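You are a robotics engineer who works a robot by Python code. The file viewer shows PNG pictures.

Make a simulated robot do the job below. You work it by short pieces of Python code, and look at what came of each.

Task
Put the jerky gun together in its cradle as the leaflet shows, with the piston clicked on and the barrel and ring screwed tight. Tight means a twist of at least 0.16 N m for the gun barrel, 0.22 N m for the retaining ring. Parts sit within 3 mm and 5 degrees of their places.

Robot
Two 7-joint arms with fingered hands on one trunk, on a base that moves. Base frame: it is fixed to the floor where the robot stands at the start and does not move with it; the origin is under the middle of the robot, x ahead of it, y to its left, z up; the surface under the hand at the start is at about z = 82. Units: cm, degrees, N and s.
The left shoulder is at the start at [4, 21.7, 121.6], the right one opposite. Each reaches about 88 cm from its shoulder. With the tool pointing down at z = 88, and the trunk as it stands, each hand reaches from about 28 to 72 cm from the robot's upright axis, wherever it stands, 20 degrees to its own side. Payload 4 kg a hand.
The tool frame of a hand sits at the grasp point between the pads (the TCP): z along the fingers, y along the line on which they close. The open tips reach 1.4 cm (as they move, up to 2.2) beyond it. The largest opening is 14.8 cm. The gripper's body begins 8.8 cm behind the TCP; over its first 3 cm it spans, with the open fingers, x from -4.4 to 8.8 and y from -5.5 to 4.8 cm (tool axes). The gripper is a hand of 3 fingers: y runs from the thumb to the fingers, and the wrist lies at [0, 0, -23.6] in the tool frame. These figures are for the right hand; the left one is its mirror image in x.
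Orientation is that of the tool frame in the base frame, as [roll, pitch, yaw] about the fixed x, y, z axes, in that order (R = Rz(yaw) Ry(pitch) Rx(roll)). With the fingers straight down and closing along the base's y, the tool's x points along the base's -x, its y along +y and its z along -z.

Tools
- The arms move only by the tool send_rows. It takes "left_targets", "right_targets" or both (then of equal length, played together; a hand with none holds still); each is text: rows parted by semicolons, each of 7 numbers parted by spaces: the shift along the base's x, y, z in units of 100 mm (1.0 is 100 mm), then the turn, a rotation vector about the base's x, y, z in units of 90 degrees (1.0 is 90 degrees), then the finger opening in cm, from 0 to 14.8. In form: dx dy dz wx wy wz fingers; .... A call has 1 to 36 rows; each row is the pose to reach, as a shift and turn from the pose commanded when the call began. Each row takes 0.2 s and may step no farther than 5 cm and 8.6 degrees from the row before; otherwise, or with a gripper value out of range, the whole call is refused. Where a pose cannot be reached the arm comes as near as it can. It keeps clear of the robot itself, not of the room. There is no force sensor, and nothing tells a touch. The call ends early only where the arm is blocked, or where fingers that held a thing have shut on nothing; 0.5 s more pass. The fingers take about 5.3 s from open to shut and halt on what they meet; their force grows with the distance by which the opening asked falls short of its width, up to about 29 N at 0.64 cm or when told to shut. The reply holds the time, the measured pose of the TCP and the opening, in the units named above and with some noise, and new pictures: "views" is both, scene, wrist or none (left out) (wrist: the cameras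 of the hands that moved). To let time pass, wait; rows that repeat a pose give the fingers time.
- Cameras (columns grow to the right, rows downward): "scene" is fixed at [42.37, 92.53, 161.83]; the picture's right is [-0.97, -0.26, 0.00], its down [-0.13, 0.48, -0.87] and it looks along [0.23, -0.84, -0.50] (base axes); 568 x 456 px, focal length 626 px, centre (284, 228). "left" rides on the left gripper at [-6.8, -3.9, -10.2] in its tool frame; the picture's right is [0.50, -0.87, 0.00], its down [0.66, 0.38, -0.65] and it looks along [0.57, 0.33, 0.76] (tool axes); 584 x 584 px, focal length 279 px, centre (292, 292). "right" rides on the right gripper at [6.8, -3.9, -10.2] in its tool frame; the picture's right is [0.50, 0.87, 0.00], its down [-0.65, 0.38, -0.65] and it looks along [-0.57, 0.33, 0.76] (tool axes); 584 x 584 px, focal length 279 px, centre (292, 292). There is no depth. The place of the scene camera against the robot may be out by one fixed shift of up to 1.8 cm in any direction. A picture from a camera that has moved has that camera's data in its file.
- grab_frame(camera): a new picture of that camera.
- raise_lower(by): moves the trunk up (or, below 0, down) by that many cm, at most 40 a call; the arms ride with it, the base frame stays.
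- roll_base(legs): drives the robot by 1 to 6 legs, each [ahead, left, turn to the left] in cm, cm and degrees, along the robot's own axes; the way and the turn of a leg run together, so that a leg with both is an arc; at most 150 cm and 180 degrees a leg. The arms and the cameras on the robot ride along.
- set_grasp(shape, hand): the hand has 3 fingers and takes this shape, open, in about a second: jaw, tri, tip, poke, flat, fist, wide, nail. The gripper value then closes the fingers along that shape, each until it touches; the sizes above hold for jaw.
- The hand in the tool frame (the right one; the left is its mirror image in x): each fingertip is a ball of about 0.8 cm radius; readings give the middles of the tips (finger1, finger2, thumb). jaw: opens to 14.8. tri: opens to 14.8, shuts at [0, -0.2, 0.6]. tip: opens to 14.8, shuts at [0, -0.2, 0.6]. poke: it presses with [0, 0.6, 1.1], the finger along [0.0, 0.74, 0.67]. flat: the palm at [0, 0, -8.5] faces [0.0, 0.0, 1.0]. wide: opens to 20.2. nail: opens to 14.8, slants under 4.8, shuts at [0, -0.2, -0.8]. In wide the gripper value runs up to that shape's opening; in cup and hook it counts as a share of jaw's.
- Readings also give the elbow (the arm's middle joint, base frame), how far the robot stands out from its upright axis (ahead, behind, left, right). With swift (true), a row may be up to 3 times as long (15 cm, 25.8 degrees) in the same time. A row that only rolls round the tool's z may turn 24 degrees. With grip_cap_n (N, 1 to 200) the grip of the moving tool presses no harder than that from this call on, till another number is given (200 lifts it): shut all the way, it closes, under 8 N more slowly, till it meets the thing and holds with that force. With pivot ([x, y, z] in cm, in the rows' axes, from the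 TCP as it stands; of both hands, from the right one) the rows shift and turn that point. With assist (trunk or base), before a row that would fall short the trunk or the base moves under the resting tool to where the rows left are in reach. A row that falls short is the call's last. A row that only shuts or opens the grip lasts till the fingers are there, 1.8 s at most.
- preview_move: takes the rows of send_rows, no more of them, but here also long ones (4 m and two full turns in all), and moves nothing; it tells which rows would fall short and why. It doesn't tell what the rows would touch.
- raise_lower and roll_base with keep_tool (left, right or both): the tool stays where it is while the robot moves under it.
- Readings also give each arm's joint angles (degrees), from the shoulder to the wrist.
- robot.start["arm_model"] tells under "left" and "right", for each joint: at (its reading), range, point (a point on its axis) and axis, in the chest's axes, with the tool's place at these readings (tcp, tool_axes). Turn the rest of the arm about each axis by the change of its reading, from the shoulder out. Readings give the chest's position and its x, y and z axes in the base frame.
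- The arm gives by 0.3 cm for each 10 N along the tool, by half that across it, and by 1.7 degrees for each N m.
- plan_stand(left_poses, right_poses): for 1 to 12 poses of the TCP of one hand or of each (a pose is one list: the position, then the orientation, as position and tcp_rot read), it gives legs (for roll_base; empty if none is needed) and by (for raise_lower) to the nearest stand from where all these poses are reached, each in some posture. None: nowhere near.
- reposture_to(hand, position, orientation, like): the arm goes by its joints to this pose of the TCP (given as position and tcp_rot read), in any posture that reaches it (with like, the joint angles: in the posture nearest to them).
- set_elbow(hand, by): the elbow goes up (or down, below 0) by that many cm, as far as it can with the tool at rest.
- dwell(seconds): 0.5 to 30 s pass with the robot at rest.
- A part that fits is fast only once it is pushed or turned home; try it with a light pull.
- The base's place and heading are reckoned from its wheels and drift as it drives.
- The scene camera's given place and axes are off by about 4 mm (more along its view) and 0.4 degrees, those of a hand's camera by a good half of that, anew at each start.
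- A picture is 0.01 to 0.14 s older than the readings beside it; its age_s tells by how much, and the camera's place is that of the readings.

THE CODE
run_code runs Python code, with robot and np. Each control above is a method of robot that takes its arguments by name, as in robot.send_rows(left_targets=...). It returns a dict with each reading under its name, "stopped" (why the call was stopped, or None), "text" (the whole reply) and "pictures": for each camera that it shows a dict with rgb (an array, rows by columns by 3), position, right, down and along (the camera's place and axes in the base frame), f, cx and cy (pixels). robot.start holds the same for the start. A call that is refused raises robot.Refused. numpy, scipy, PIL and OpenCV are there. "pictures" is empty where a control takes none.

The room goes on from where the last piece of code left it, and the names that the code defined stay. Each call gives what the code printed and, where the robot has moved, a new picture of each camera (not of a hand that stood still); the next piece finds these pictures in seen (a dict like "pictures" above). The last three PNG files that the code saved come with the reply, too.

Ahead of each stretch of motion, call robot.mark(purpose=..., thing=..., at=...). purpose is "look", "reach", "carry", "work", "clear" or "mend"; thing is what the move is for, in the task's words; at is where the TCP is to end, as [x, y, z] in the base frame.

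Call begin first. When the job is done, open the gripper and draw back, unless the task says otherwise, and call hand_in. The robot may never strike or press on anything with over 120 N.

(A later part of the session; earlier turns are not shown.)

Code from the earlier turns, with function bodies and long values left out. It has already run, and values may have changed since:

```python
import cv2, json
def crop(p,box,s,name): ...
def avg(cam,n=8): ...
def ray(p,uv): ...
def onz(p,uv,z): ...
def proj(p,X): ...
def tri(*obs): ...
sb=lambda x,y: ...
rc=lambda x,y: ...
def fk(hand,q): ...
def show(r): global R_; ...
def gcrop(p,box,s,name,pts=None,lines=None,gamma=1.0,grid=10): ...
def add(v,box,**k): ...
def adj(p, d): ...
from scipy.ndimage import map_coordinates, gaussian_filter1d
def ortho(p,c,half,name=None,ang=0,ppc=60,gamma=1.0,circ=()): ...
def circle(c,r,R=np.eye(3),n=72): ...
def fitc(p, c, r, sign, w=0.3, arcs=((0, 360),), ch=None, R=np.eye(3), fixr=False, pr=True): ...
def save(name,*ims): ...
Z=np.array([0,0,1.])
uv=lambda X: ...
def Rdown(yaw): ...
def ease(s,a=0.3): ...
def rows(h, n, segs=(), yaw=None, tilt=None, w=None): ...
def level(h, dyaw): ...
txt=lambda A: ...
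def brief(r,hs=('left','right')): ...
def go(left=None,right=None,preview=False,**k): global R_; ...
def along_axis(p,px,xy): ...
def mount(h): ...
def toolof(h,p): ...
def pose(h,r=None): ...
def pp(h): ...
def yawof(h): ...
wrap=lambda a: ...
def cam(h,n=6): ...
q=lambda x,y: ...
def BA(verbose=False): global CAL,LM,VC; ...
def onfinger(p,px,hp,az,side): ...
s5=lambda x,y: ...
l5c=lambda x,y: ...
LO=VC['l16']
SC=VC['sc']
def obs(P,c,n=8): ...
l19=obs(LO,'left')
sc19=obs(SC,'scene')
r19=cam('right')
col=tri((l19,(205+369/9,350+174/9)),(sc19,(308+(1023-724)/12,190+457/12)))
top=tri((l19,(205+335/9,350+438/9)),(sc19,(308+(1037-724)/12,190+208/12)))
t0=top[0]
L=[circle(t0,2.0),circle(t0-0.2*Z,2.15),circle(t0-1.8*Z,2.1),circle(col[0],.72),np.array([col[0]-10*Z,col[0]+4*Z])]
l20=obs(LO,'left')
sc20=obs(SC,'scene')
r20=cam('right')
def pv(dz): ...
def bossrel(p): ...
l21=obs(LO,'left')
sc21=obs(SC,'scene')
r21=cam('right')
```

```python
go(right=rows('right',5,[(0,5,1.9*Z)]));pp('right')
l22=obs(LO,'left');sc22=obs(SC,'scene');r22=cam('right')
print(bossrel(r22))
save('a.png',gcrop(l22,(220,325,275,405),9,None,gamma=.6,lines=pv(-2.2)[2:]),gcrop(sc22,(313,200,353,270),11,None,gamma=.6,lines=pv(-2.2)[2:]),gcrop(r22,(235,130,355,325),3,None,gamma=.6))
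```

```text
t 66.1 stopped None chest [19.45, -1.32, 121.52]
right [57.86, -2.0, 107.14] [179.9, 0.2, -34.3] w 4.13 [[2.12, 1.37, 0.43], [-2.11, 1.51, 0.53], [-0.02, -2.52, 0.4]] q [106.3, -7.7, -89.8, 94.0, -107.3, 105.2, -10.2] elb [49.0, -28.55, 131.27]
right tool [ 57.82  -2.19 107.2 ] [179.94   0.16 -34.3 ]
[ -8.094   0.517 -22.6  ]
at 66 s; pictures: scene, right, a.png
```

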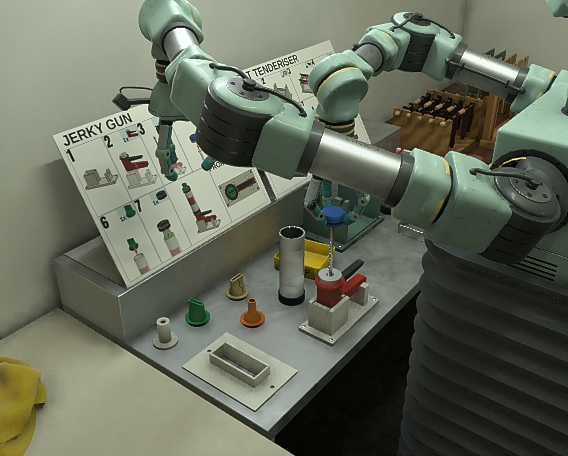

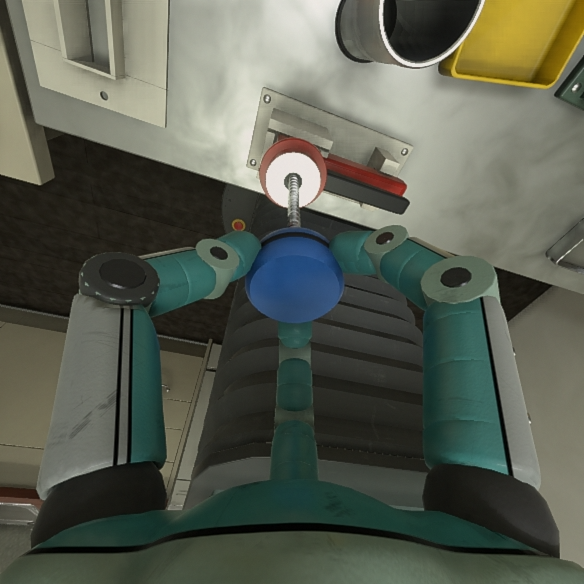

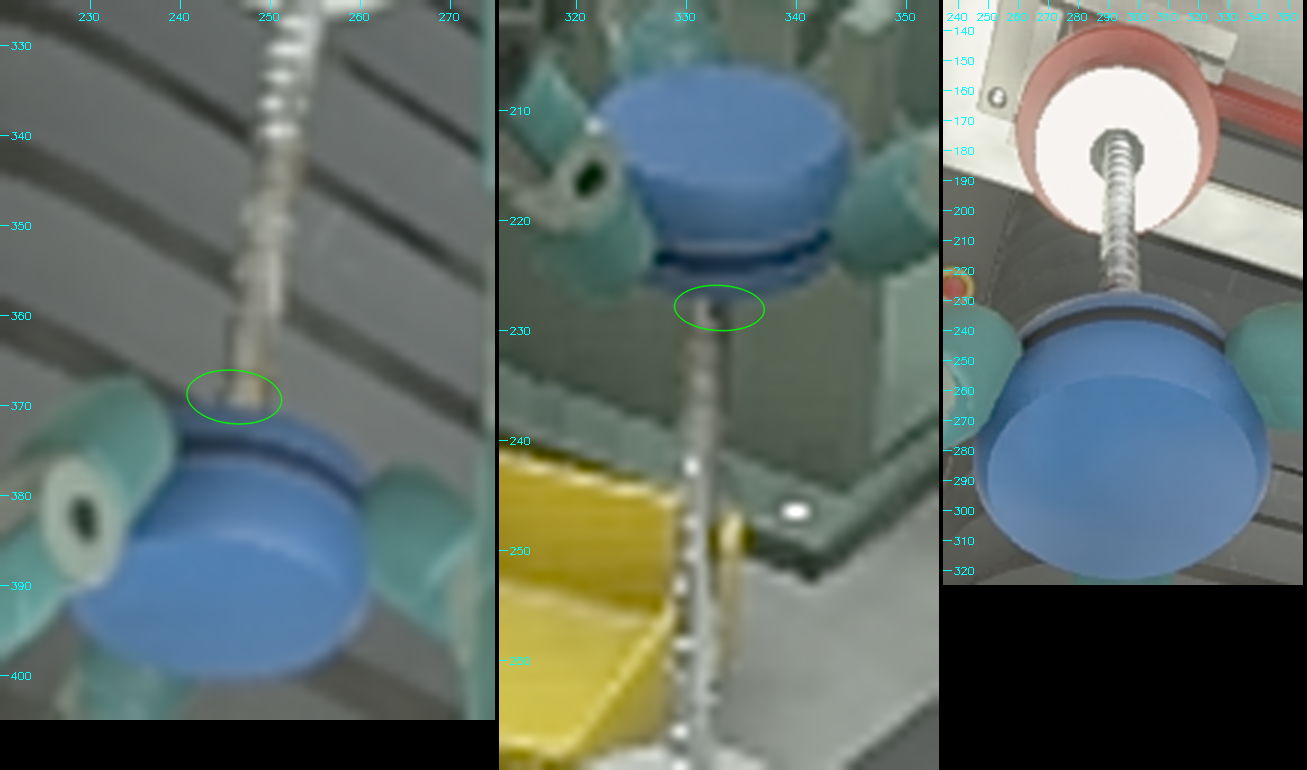

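```python
def pist(p,z):
    c,r=fitc(p,[57.75,-2.15,z],2.05,-1,w=.35,ch=[-.3,-.7,1],arcs=((235,325),),fixr=True,pr=False);return proj(p,c).round(2)
for p,z in[(sc19,108.8),(sc20,106.6),(sc21,106.55),(sc22,107.9)]: 
    u_=pist(p,z);g=p['rgb'][:,331:336].mean((1,2));a=int(u_[1])+9;k=a+g[a:a+6].argmin();print(u_,'o-ring row',k+.5+.5*(g[k-1]-g[k+1])/(g[k-1]-2*g[k]+g[k+1]))
save('a.png',*[gcrop(p,(275,170,315,262),10,None,gamma=.7) for p in[r20,r21,r22]])
```

```text
[333.41 207.92] o-ring row 220.44444444444446
[333.55 218.46] o-ring row 230.8978102189781
[332.76 218.89] o-ring row 231.32644559240126
[333.07 211.62] o-ring row 224.06043437204912
at 66 s; pictures: a.png
```

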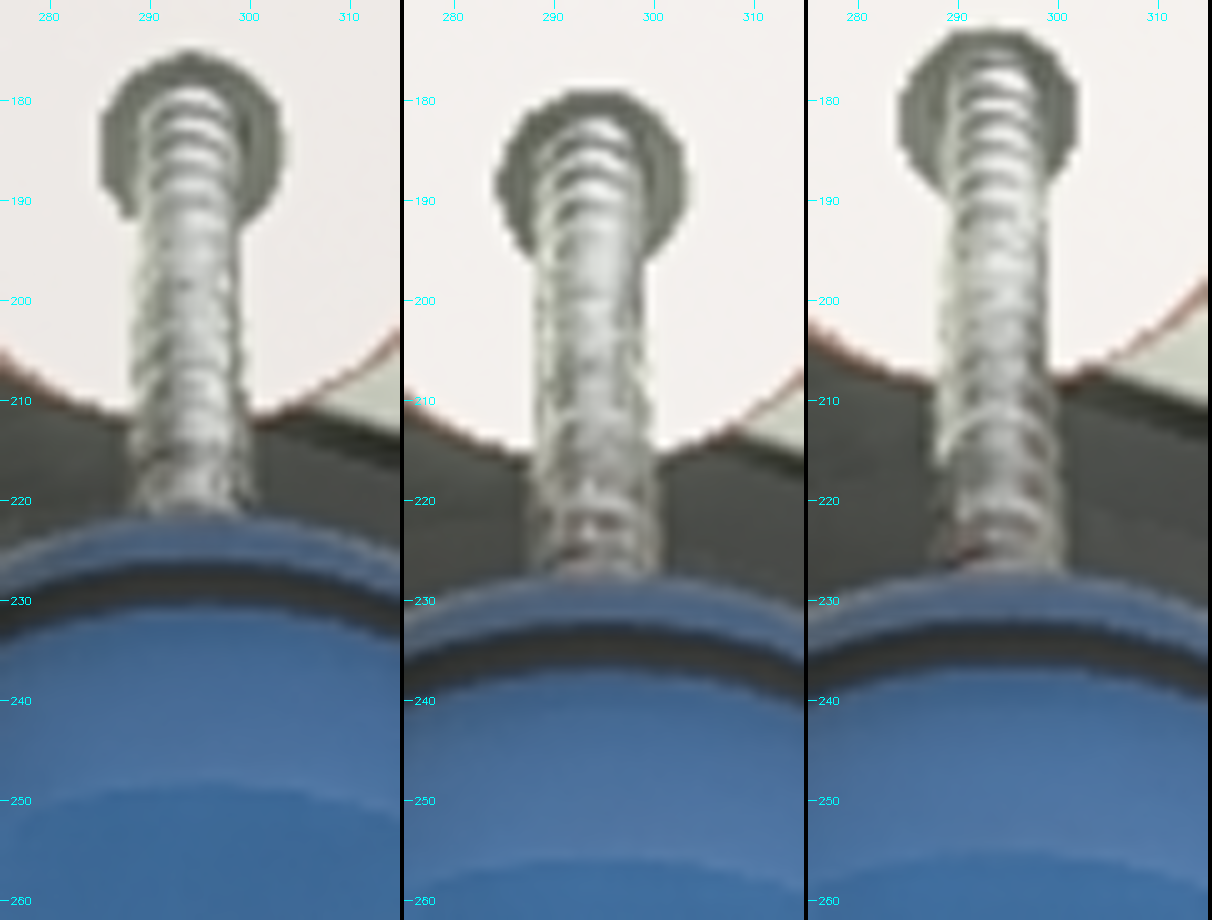

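```python
A=rows('right',17,[(0,4,np.array([-0.08,0.03,-1.55])),(5,9,2.9*Z),(11,17,-1.85*Z)])
A[:4,6]=3.2;A[4:9,6]=5.0;A[9:,6]=0.0
go(right=A);pp('right')
l23=obs(LO,'left');sc23=obs(SC,'scene');r23=cam('right')
g=sc23['rgb'][:,331:336].mean((1,2));a=228;k=a+g[a:a+6].argmin();print('o-ring row',k+.5+.5*(g[k-1]-g[k+1])/(g[k-1]-2*g[k]+g[k+1]))
print(bossrel(r23))
save('a.png',gcrop(l23,(220,345,275,405),9,None,gamma=.6,lines=pv(-2.2)),gcrop(sc23,(313,200,353,250),11,None,gamma=.6,lines=pv(-2.2)),gcrop(r23,(235,130,355,325),3,None,gamma=.6))
```

```text
t 72.7 stopped None chest [19.26, -1.41, 121.52]
right [57.53, -1.94, 108.0] [-180.0, 0.1, -34.3] w 0.0 [[0.62, 0.13, 0.53], [-0.34, 0.29, 0.46], [-0.02, -0.62, 0.44]] q [107.1, -7.8, -89.5, 93.7, -106.4, 105.2, -10.3] elb [48.86, -28.71, 132.21]
right tool [ 57.51  -2.1  107.85] [-179.87    0.06  -34.34]
o-ring row 231.3150406504065
[ -7.645   0.303 -23.392]
at 73 s; pictures: scene, right, a.png
```

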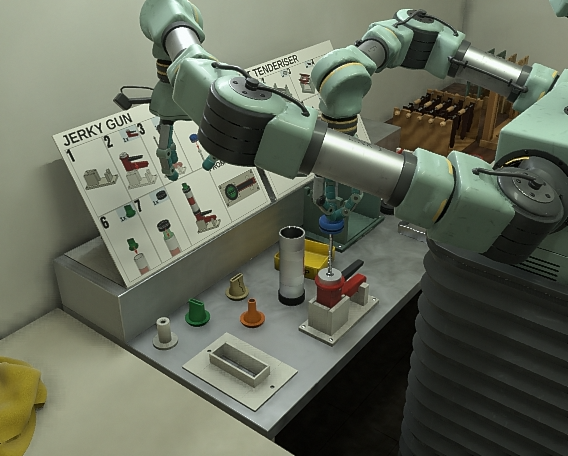

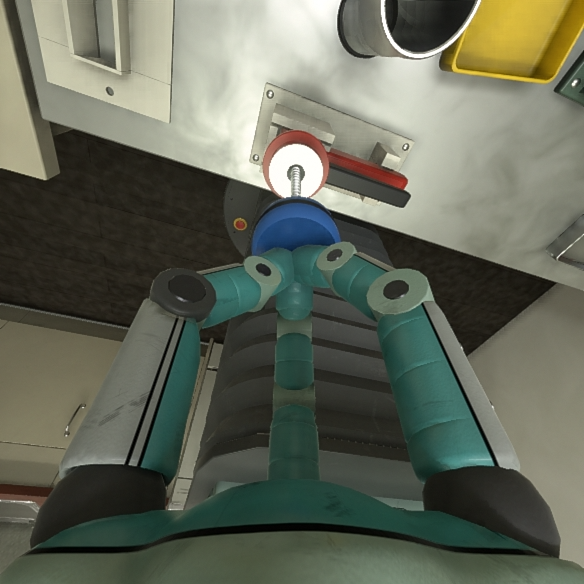

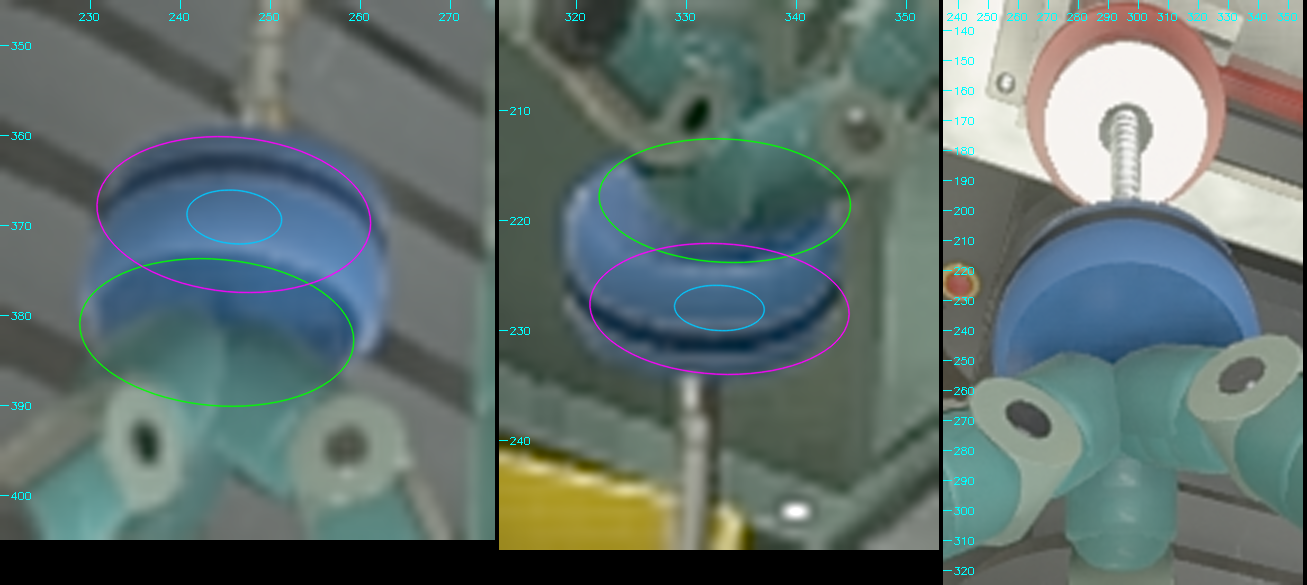

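```python
pr,_=pose('right');pr=pr-1.15*Z;tr=np.array([LM['bt'][0],LM['bt'][1],101.0]);dy=82
n=21
A=rows('right',n,[(0,4,3.2*Z),(3,14,(tr-pr)*[1,1,0]),(12,n,(tr[2]-pr[2]-3.2)*Z)],yaw=(3,17,dy),tilt=level('right',dy),w=(3,17,7.0))
go(right=A,preview=True)
robot.mark(purpose="reach",thing="gun barrel",at=[round(tr[0],1),round(tr[1],1),94.0])
go(right=A);pp('right')
r24=cam('right');l24=obs(LO,'left');sc24=obs(SC,'scene')
print(LM['bt'])
cb,_=fitc(r24,LM['bt'],2.2,1,w=.35);fitc(r24,cb,2.42,-1,w=.15)
save('a.png',gcrop(r24,(220,130,370,330),4,None,gamma=.6),gcrop(sc24,(265,200,355,315),7,None,gamma=.6))
```

```text
every row is in reach
right fingertips at the last pose, as now bent (base frame): [[67.8, -9.2, 100.5], [67.2, -10.0, 100.5], [66.8, -9.1, 100.5]]
t 77.3 stopped None chest [19.53, -1.4, 121.39]
right [67.24, -9.42, 100.97] [-179.8, 0.2, 47.6] w 6.87 [[3.75, 2.07, 0.63], [-3.76, 2.1, 0.53], [-0.02, -4.3, 0.62]] q [102.6, -4.8, -102.0, 77.3, -103.9, 96.3, -109.8] elb [49.19, -30.94, 128.62]
right tool [ 67.26  -9.65 100.91] [-179.65    0.2    47.5 ]
[67.08723877 -9.53399837 97.96910677]
  circle [67.074 -9.578 97.969] r 2.257 med err 0.011 n 180
  circle [67.047 -9.625 97.969] r 2.47 med err 0.008 n 148
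at 77 s; pictures: scene, right, a.png
```

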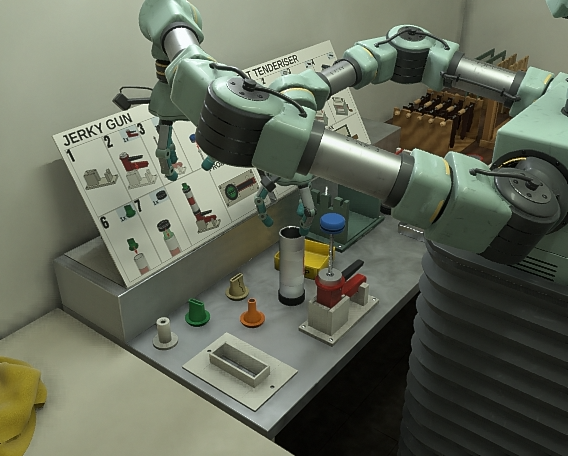

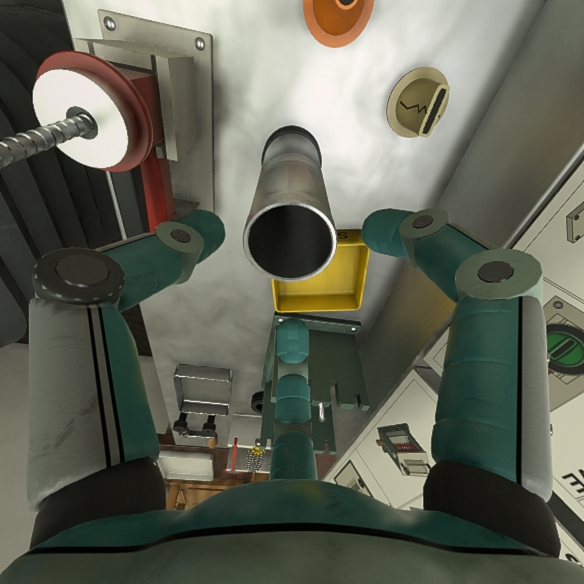

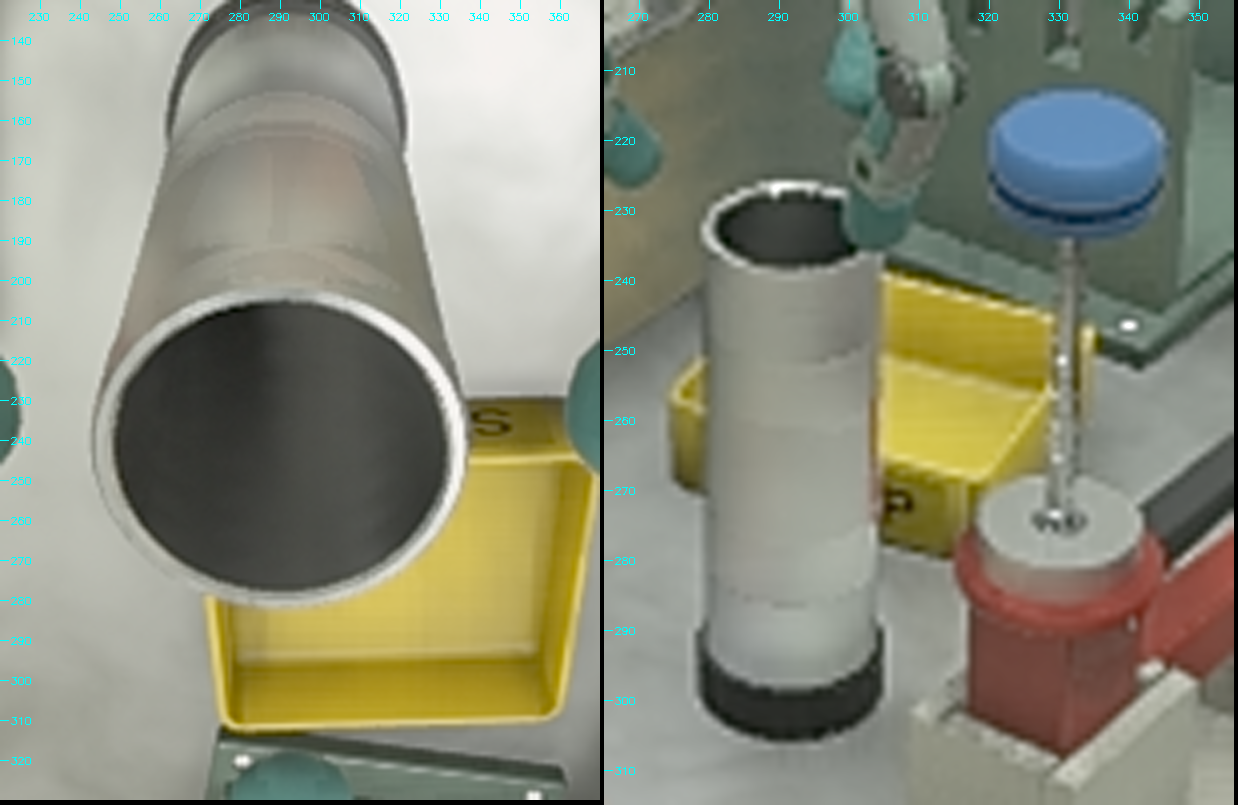

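```python
pr,_=pose('right');tr=np.array([cb[0],cb[1]-0.02,94.2])
go(right=rows('right',9,[(0,4,(tr-pr)*[1,1,0]),(0,9,(tr-pr)*Z)],tilt=0.6*level('right',0)));pp('right')
r25=cam('right');c25,_=fitc(r25,cb,2.25,1,w=.4);e=c25-pose('right')[0];print(e)
save('a.png',gcrop(r25,(190,130,400,430),3,None,gamma=.7))
```

```text
t 79.5 stopped None chest [19.54, -1.39, 121.39]
right [67.08, -9.46, 94.33] [179.9, -0.3, 48.1] w 6.87 [[3.75, 2.07, 0.63], [-3.76, 2.1, 0.53], [-0.02, -4.3, 0.62]] q [96.0, -4.9, -105.2, 78.5, -107.7, 90.1, -105.7] elb [49.86, -31.16, 124.51]
right tool [67.   -9.47 94.36] [179.93  -0.2   48.12]
  circle [66.982 -9.498 97.969] r 2.27 med err 0.009 n 180
[-0.01880032 -0.02503077  3.6083702 ]
at 79 s; pictures: scene, right, a.png
```

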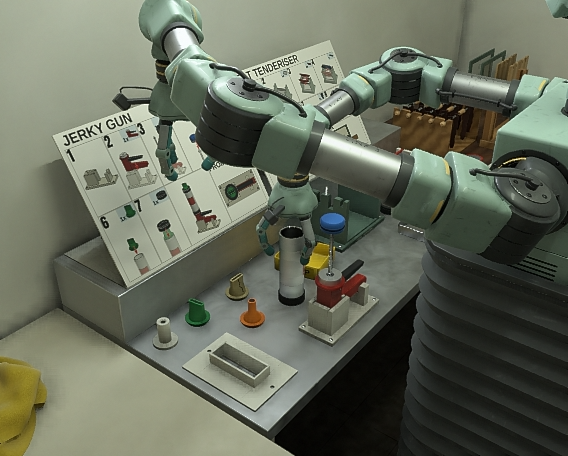

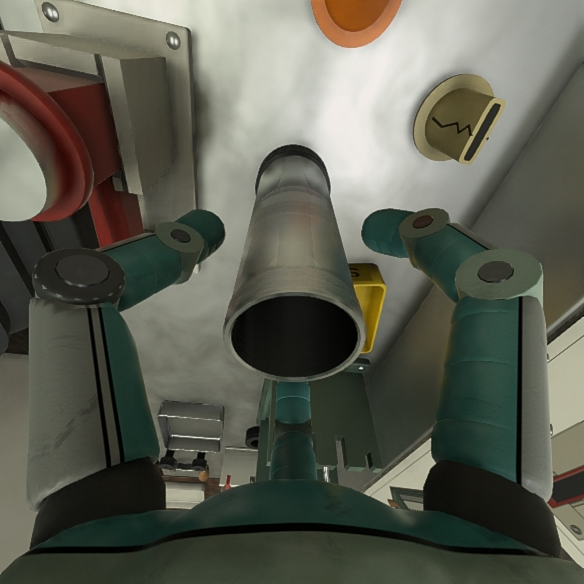

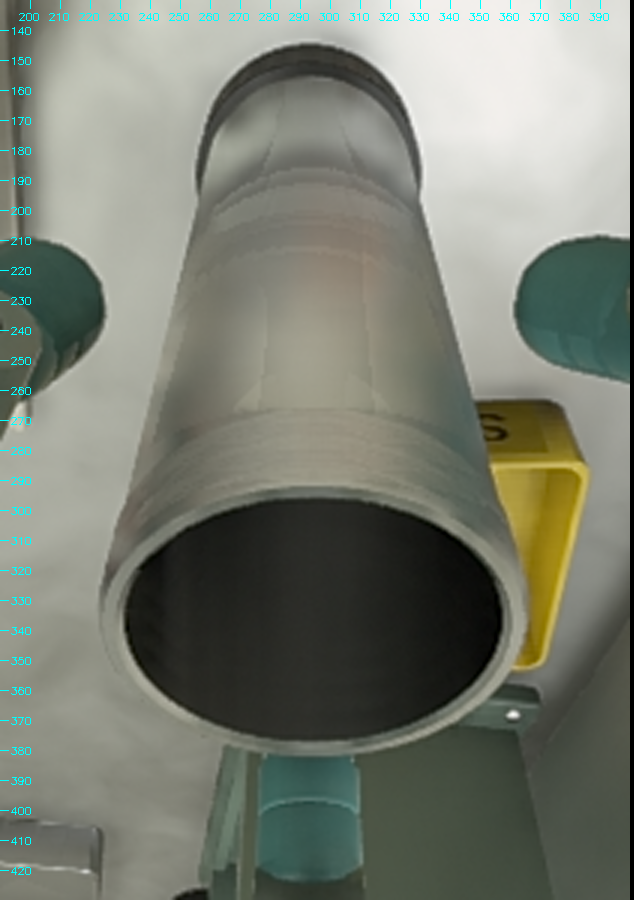

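```python
go(right=rows('right',2,w=(0,1,3.8)));pp('right')
r26=cam('right');c26,_=fitc(r26,cb,2.25,1,w=.4);print(c26-pose('right')[0])
for p in[r25,r26]: fitc(p,[cb[0],cb[1],82.2],2.65,1,w=.3,arcs=((0,160),),fixr=True)
pr,_=pose('right');tr=np.array([57.85,-2.15,120.3]);dy=66
n=24
A=rows('right',n,[(0,15,(tr-pr)*Z+0.8*Z),(10,n-1,(tr-pr)*[1,1,0]),(20,n,-0.8*Z)],yaw=(8,n-2,dy))
go(right=A,preview=True)
```

```text
t 80.9 stopped None chest [19.55, -1.4, 121.39]
right [66.93, -9.33, 94.22] [179.9, -0.3, 48.1] w 4.63 [[2.58, 1.51, 0.46], [-2.51, 1.64, 0.54], [0.0, -2.91, 0.52]] q [95.9, -4.9, -105.3, 78.6, -107.8, 90.0, -105.5] elb [49.9, -31.17, 124.31]
right tool [67.04 -9.49 94.15] [-179.92   -0.24   48.07]
  circle [67.08  -9.52  97.969] r 2.237 med err 0.009 n 180
[ 0.0403521  -0.03080775  3.82290307]
  circle [67.065 -9.316 82.2  ] r 2.65 med err 0.022 n 80
  circle [67.1  -9.29 82.2 ] r 2.65 med err 0.021 n 80
every row is in reach
right fingertips at the last pose, as now bent (base frame): [[58.2, 0.9, 119.9], [60.3, -3.7, 119.9], [55.2, -3.2, 119.9]]
at 81 s; pictures: scene, right
```

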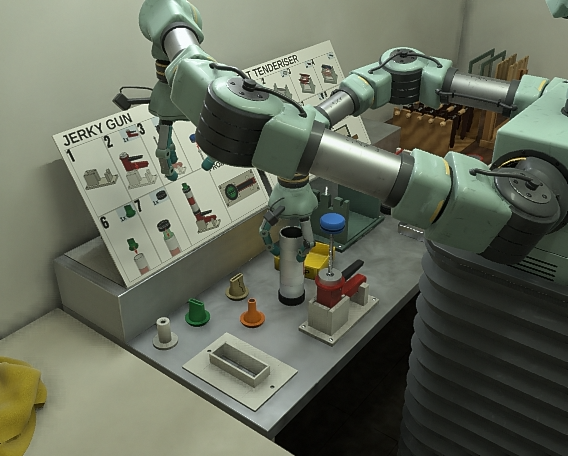

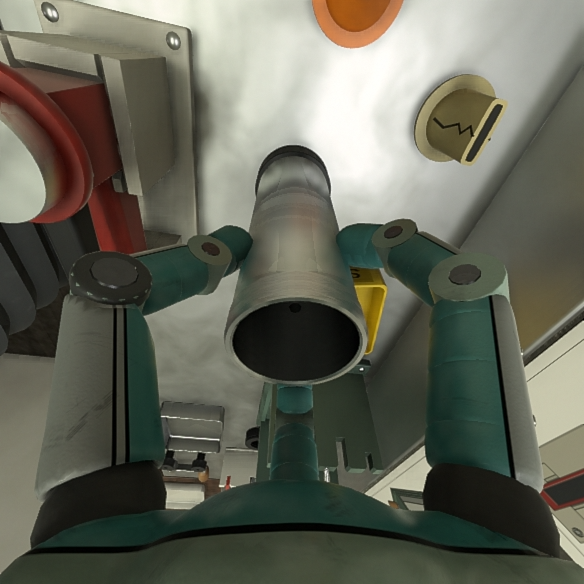

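```python
robot.mark(purpose="carry",thing="gun barrel",at=[57.8,-2.2,106.5])
go(right=A);pp('right')
l27=obs(LO,'left');sc27=obs(SC,'scene');r27=cam('right')
save('a.png',gcrop(l27,(195,300,285,465),5,None,gamma=.6),gcrop(sc27,(308,170,358,300),6,None,gamma=.6),gcrop(r27,(235,100,355,300),4,None,gamma=.6))
```

```text
t 86.5 stopped None chest [19.46, -1.32, 121.45]
right [57.79, -2.02, 120.35] [180.0, -0.2, 113.6] w 4.61 [[2.47, 1.53, 0.45], [-2.6, 1.45, 0.6], [0.0, -2.91, 0.52]] q [125.1, -7.6, -89.5, 82.3, -90.5, 109.8, -171.5] elb [44.38, -26.95, 142.19]
right tool [ 57.6   -2.2  120.33] [-179.89   -0.33  113.65]
at 86 s; pictures: scene, right, a.png
```

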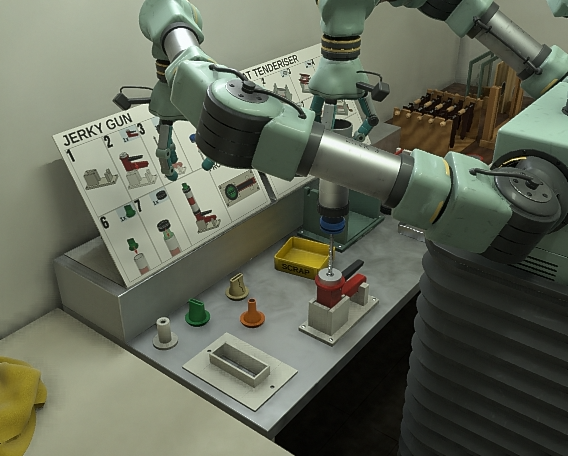

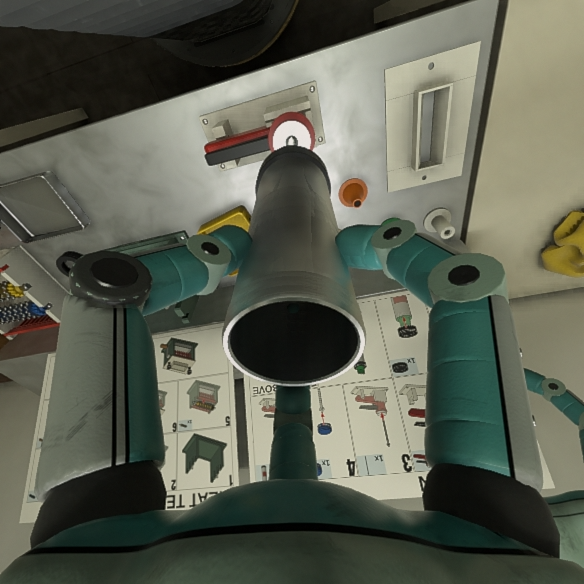

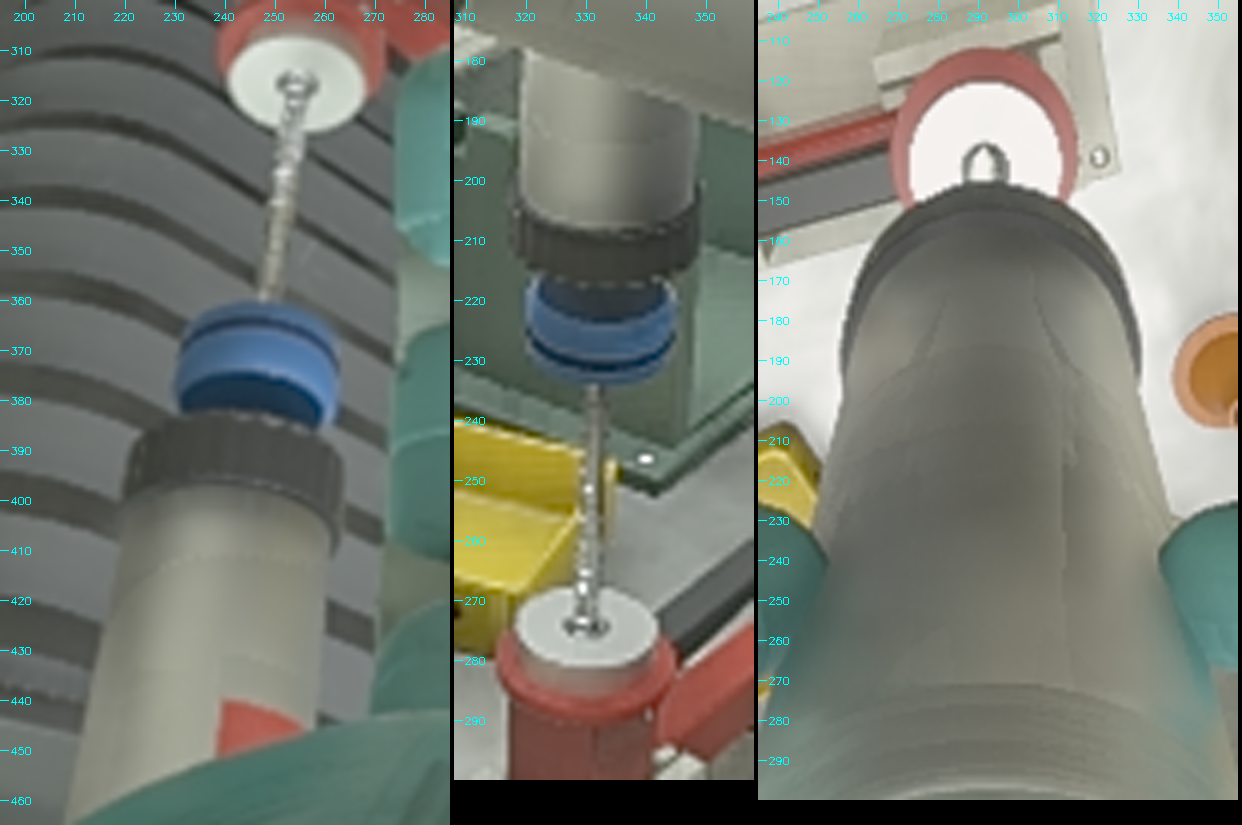

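```python
def sil(p,c,r,dz=0.3,w=0.45):
    c=np.array(c,float);a=(c-p['position'])*[1,1,0];D=np.linalg.norm(a);a/=D;n=np.cross(Z,a);es=[]
    for sg in(-1,1):
        ts=sg*r+np.linspace(-w,w,61);zs=np.linspace(-dz,dz,9)
        u=proj(p,c+ts[None,:,None]*n+zs[:,None,None]*Z)-.5
        I=np.stack([map_coordinates(p['rgb'][...,k],[u[...,1],u[...,0]],order=3).mean(0) for k in range(3)],-1)
        G=np.linalg.norm(gaussian_filter1d(I,2.5,axis=0,order=1),axis=1);es.append(ts[G.argmax()])
    return n,np.mean(es),(es[1]-es[0])/2
def axis(ps,c,r,**k):
    o=[sil(p,c,r,**k) for p in ps]
    d=np.linalg.lstsq(np.array([x[0][:2] for x in o]),np.array([x[1] for x in o]),rcond=None)[0]
    X=np.array(c,float)+np.r_[d,0];print('  axis',X.round(2),'radii',[round(x[2],2) for x in o]);return X
ps=[l27,sc27]
ab=axis(ps,[57.8,-2.2,94.7],2.2,dz=.05,w=.3);af=axis(ps,[57.8,-2.2,93.3],2.8,dz=.1)
ap=axis(ps,[57.8,-2.2,105.9],2.15);ac=axis(ps,[57.7,-2.2,108.9],2.65);at_=axis(ps,[57.7,-2.2,112.5],2.47)
def side(p,c,hx,hz,ppc=60,gamma=.6):
    c=np.array(c,float);a=(c-p['position'])*[1,1,0];a/=np.linalg.norm(a);n=-np.cross(Z,a)
    xs=(np.arange(int(2*hx*ppc))+.5)/ppc-hx;zs=hz-(np.arange(int(2*hz*ppc))+.5)/ppc
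    u=(proj(p,c+xs[None,:,None]*n+zs[:,None,None]*Z)-.5).astype(np.float32)
    o=np.clip(cv2.remap((255*(np.clip(p['rgb'],0,255)/255)**gamma).astype(np.float32),u[...,0],u[...,1],cv2.INTER_CUBIC),0,255).astype(np.uint8).copy()
    for x in[-2.65,-2.15,0,2.15,2.65]: o[::4,int((x+hx)*ppc)]=(0,255,0)
    return o
save('a.png',*[side(p,[ap[0],ap[1],108],4,6,80) for p in ps])
```

```text
axis [57.82 -2.32 94.7 ] radii [np.float64(2.23), np.float64(2.17)]
  axis [57.72 -2.37 93.3 ] radii [np.float64(2.8), np.float64(2.9)]
  axis [ 57.74  -2.38 105.9 ] radii [np.float64(2.18), np.float64(2.34)]
  axis [ 57.71  -2.15 108.9 ] radii [np.float64(2.72), np.float64(2.6)]
  axis [ 57.87  -2.15 112.5 ] radii [np.float64(2.54), np.float64(2.56)]
at 86 s; pictures: a.png
```

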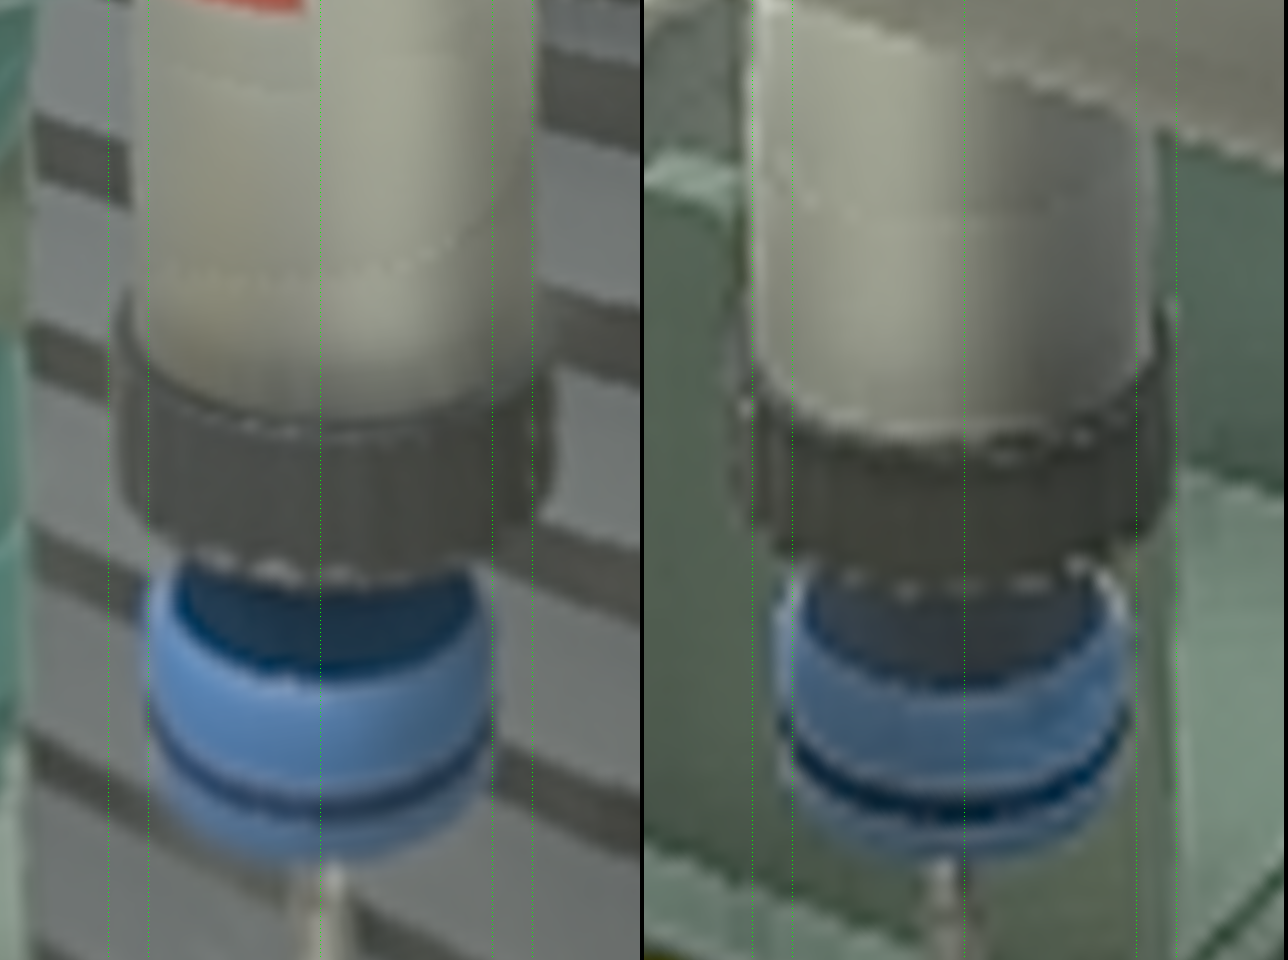

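```python
def inhand(p,z=3.85):
    t,R=pose('right');c,r=fitc(p,t+z*Z,2.25,1,w=.4,pr=False);v=p['position']+(c-p['position'])*2.245/r
    return R.inv().apply(v-t).round(2)
print(inhand(r27))
go(right=rows('right',9,[(0,2,[0.03,-0.2,0]),(0,9,-4.3*Z)]));pp('right')
l28=obs(LO,'left');sc28=obs(SC,'scene');r28=cam('right');print(inhand(r28))
save('a.png',*[side(p,[57.83,-2.33,101],4,10,55) for p in[l28,sc28]])
```

```text
[ 0.15 -0.12 -4.06]
t 88.6 stopped None chest [19.49, -1.33, 121.45]
right [57.86, -2.24, 116.08] [179.7, -0.2, 113.8] w 4.61 [[2.47, 1.53, 0.45], [-2.6, 1.45, 0.6], [0.0, -2.91, 0.52]] q [120.6, -6.9, -90.7, 87.7, -92.8, 104.7, -165.5] elb [45.87, -27.92, 139.85]
right tool [ 57.89  -2.42 116.05] [179.72  -0.15 113.64]
[ 0.16 -0.12 -4.07]
at 89 s; pictures: scene, right, a.png
```

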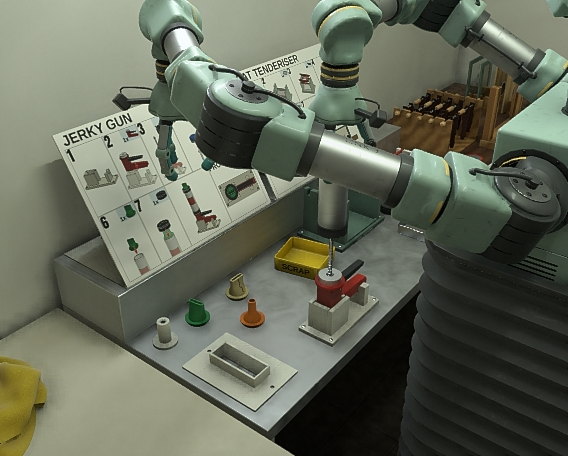

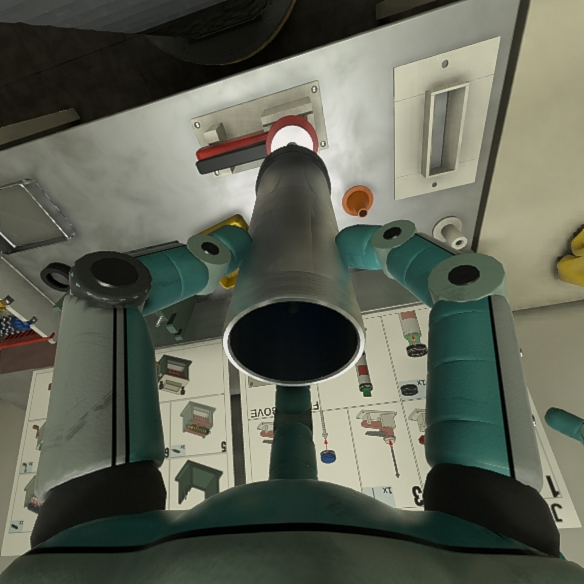

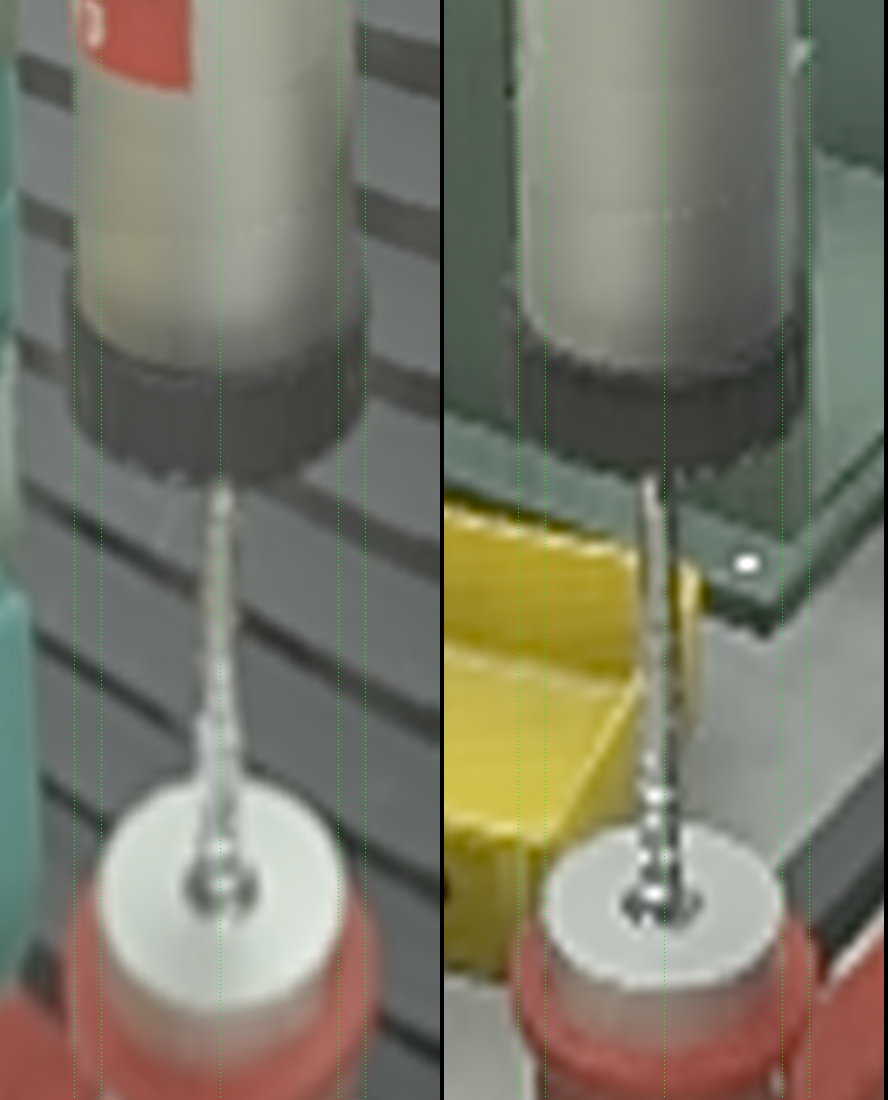

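```python
go(right=rows('right',10,[(0,5,[-0.08,0.05,0]),(0,10,-8.5*Z)]));pp('right')
l29=obs(LO,'left');sc29=obs(SC,'scene');r29=cam('right');print(inhand(r29))
AX=np.array([57.84,-2.30,0])
save('a.png',*[side(p,AX+101*Z,4,10,55) for p in[l29,sc29]])
L=[circle(AX+z*Z,r) for z,r in[(93.5,2.8),(95.5,2.7),(97.0,2.7)]]
save('b.png',gcrop(sc29,(308,250,353,295),15,None,gamma=.5,lines=L),gcrop(l29,(228,290,280,345),12,None,gamma=.5,lines=L))
```

```text
t 91.0 stopped None chest [19.51, -1.33, 121.45]
right [57.76, -2.22, 107.75] [179.7, -0.2, 113.8] w 4.63 [[2.47, 1.53, 0.45], [-2.62, 1.38, 0.6], [-0.03, -2.98, 0.5]] q [112.2, -7.5, -95.1, 94.5, -98.1, 96.3, -156.1] elb [48.22, -28.35, 135.24]
right tool [ 57.73  -2.23 107.62] [179.72  -0.21 113.73]
[ 0.2  -0.19 -4.1 ]
at 91 s; pictures: scene, right, a.png, b.png
```

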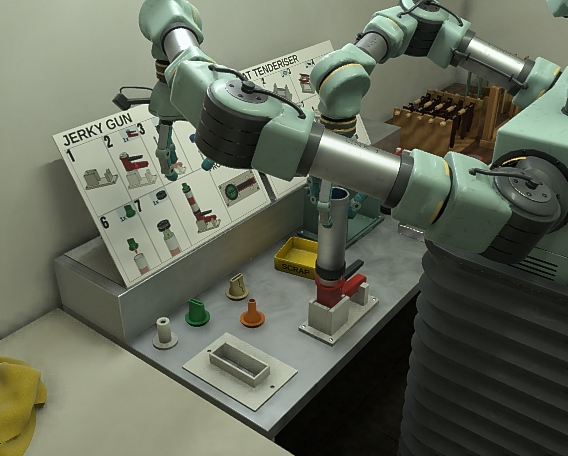

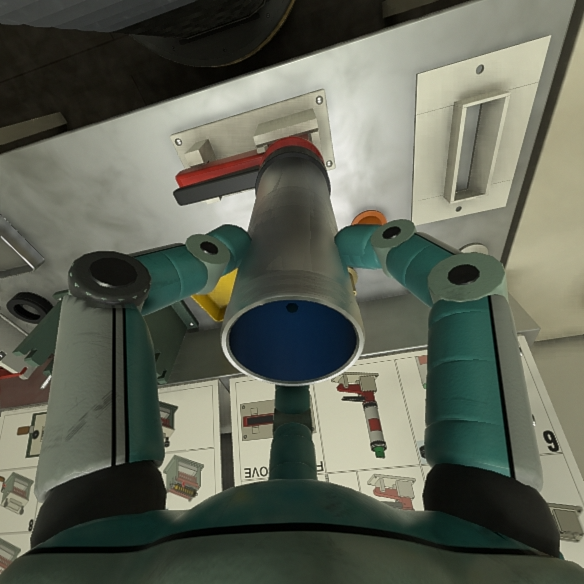

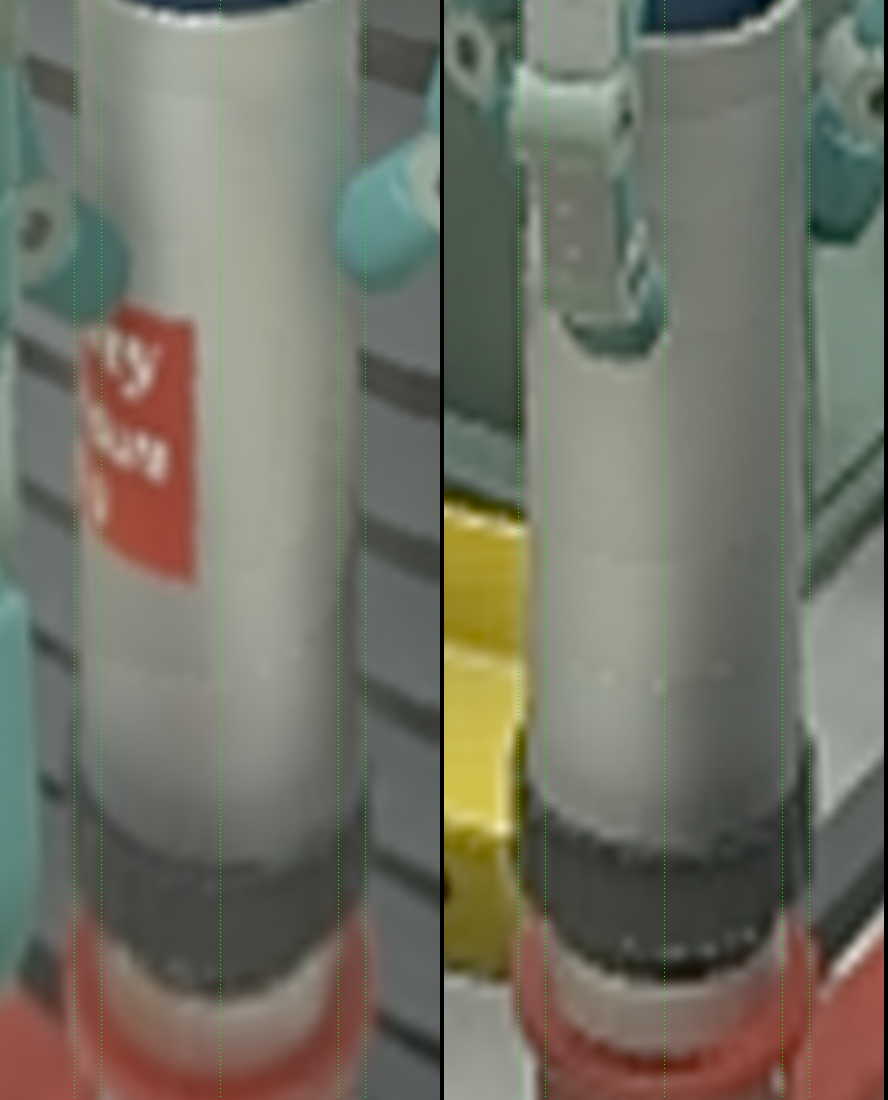

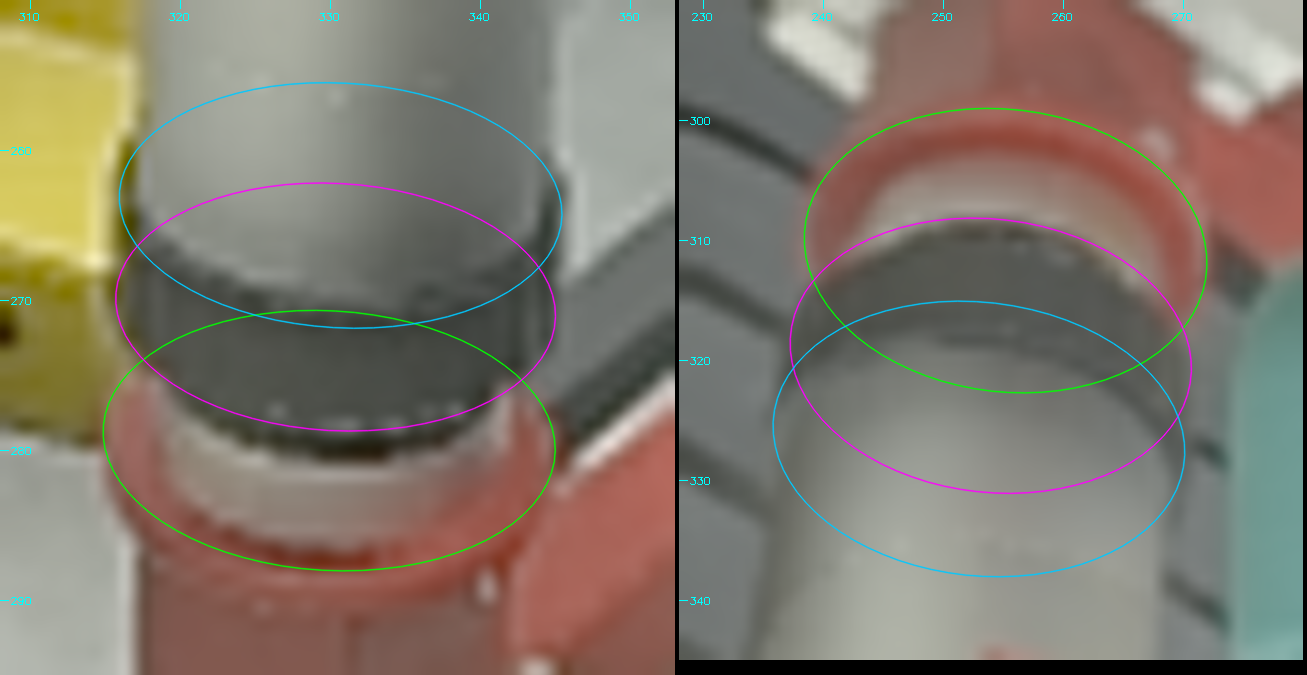

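```python
def prof(p,r,z0,z1,n=121,spread=20):
    a=(np.array(p['position'])-AX)[:2];az=np.arctan2(a[1],a[0])+np.radians(np.linspace(-spread,spread,15));zs=np.linspace(z0,z1,n)
    X=AX+r*np.stack([np.cos(az),np.sin(az),0*az],-1)[:,None,:]+zs[None,:,None]*Z
    u=proj(p,X)-.5
    return zs,np.stack([map_coordinates(p['rgb'][...,k],[u[...,1],u[...,0]],order=3).mean(0) for k in range(3)],-1)
def collartop(p):
    zs,I=prof(p,2.5,94.6,98);G=gaussian_filter1d(I.mean(1),3,order=1);return zs[G.argmax()].round(2)
print('collar top',collartop(sc29))
robot.mark(purpose="work",thing="gun barrel",at=[57.8,-2.2,105.6])
go(right=rows('right',6,[(0,6,-1.5*Z)]));pp('right')
def look():
    global l_,s_,r_
    l_=obs(LO,'left');s_=obs(SC,'scene');r_=cam('right');print('in hand',inhand(r_),'collar top',collartop(s_))
    save('a.png',*[side(p,AX+100.5*Z,4,10,55) for p in[l_,s_]])
look()
```

```text
collar top 95.25
t 92.4 stopped None chest [19.45, -1.31, 121.46]
right [57.73, -2.33, 106.51] [179.6, -0.2, 113.7] w 4.69 [[2.47, 1.53, 0.45], [-2.62, 1.38, 0.6], [-0.03, -2.98, 0.5]] q [110.9, -7.5, -96.0, 95.2, -99.0, 95.1, -155.1] elb [48.29, -28.59, 134.12]
right tool [ 57.76  -2.37 106.46] [179.66  -0.21 113.67]
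in hand [ 0.21 -0.15 -4.14] collar top 96.16
at 92 s; pictures: scene, right, a.png
```

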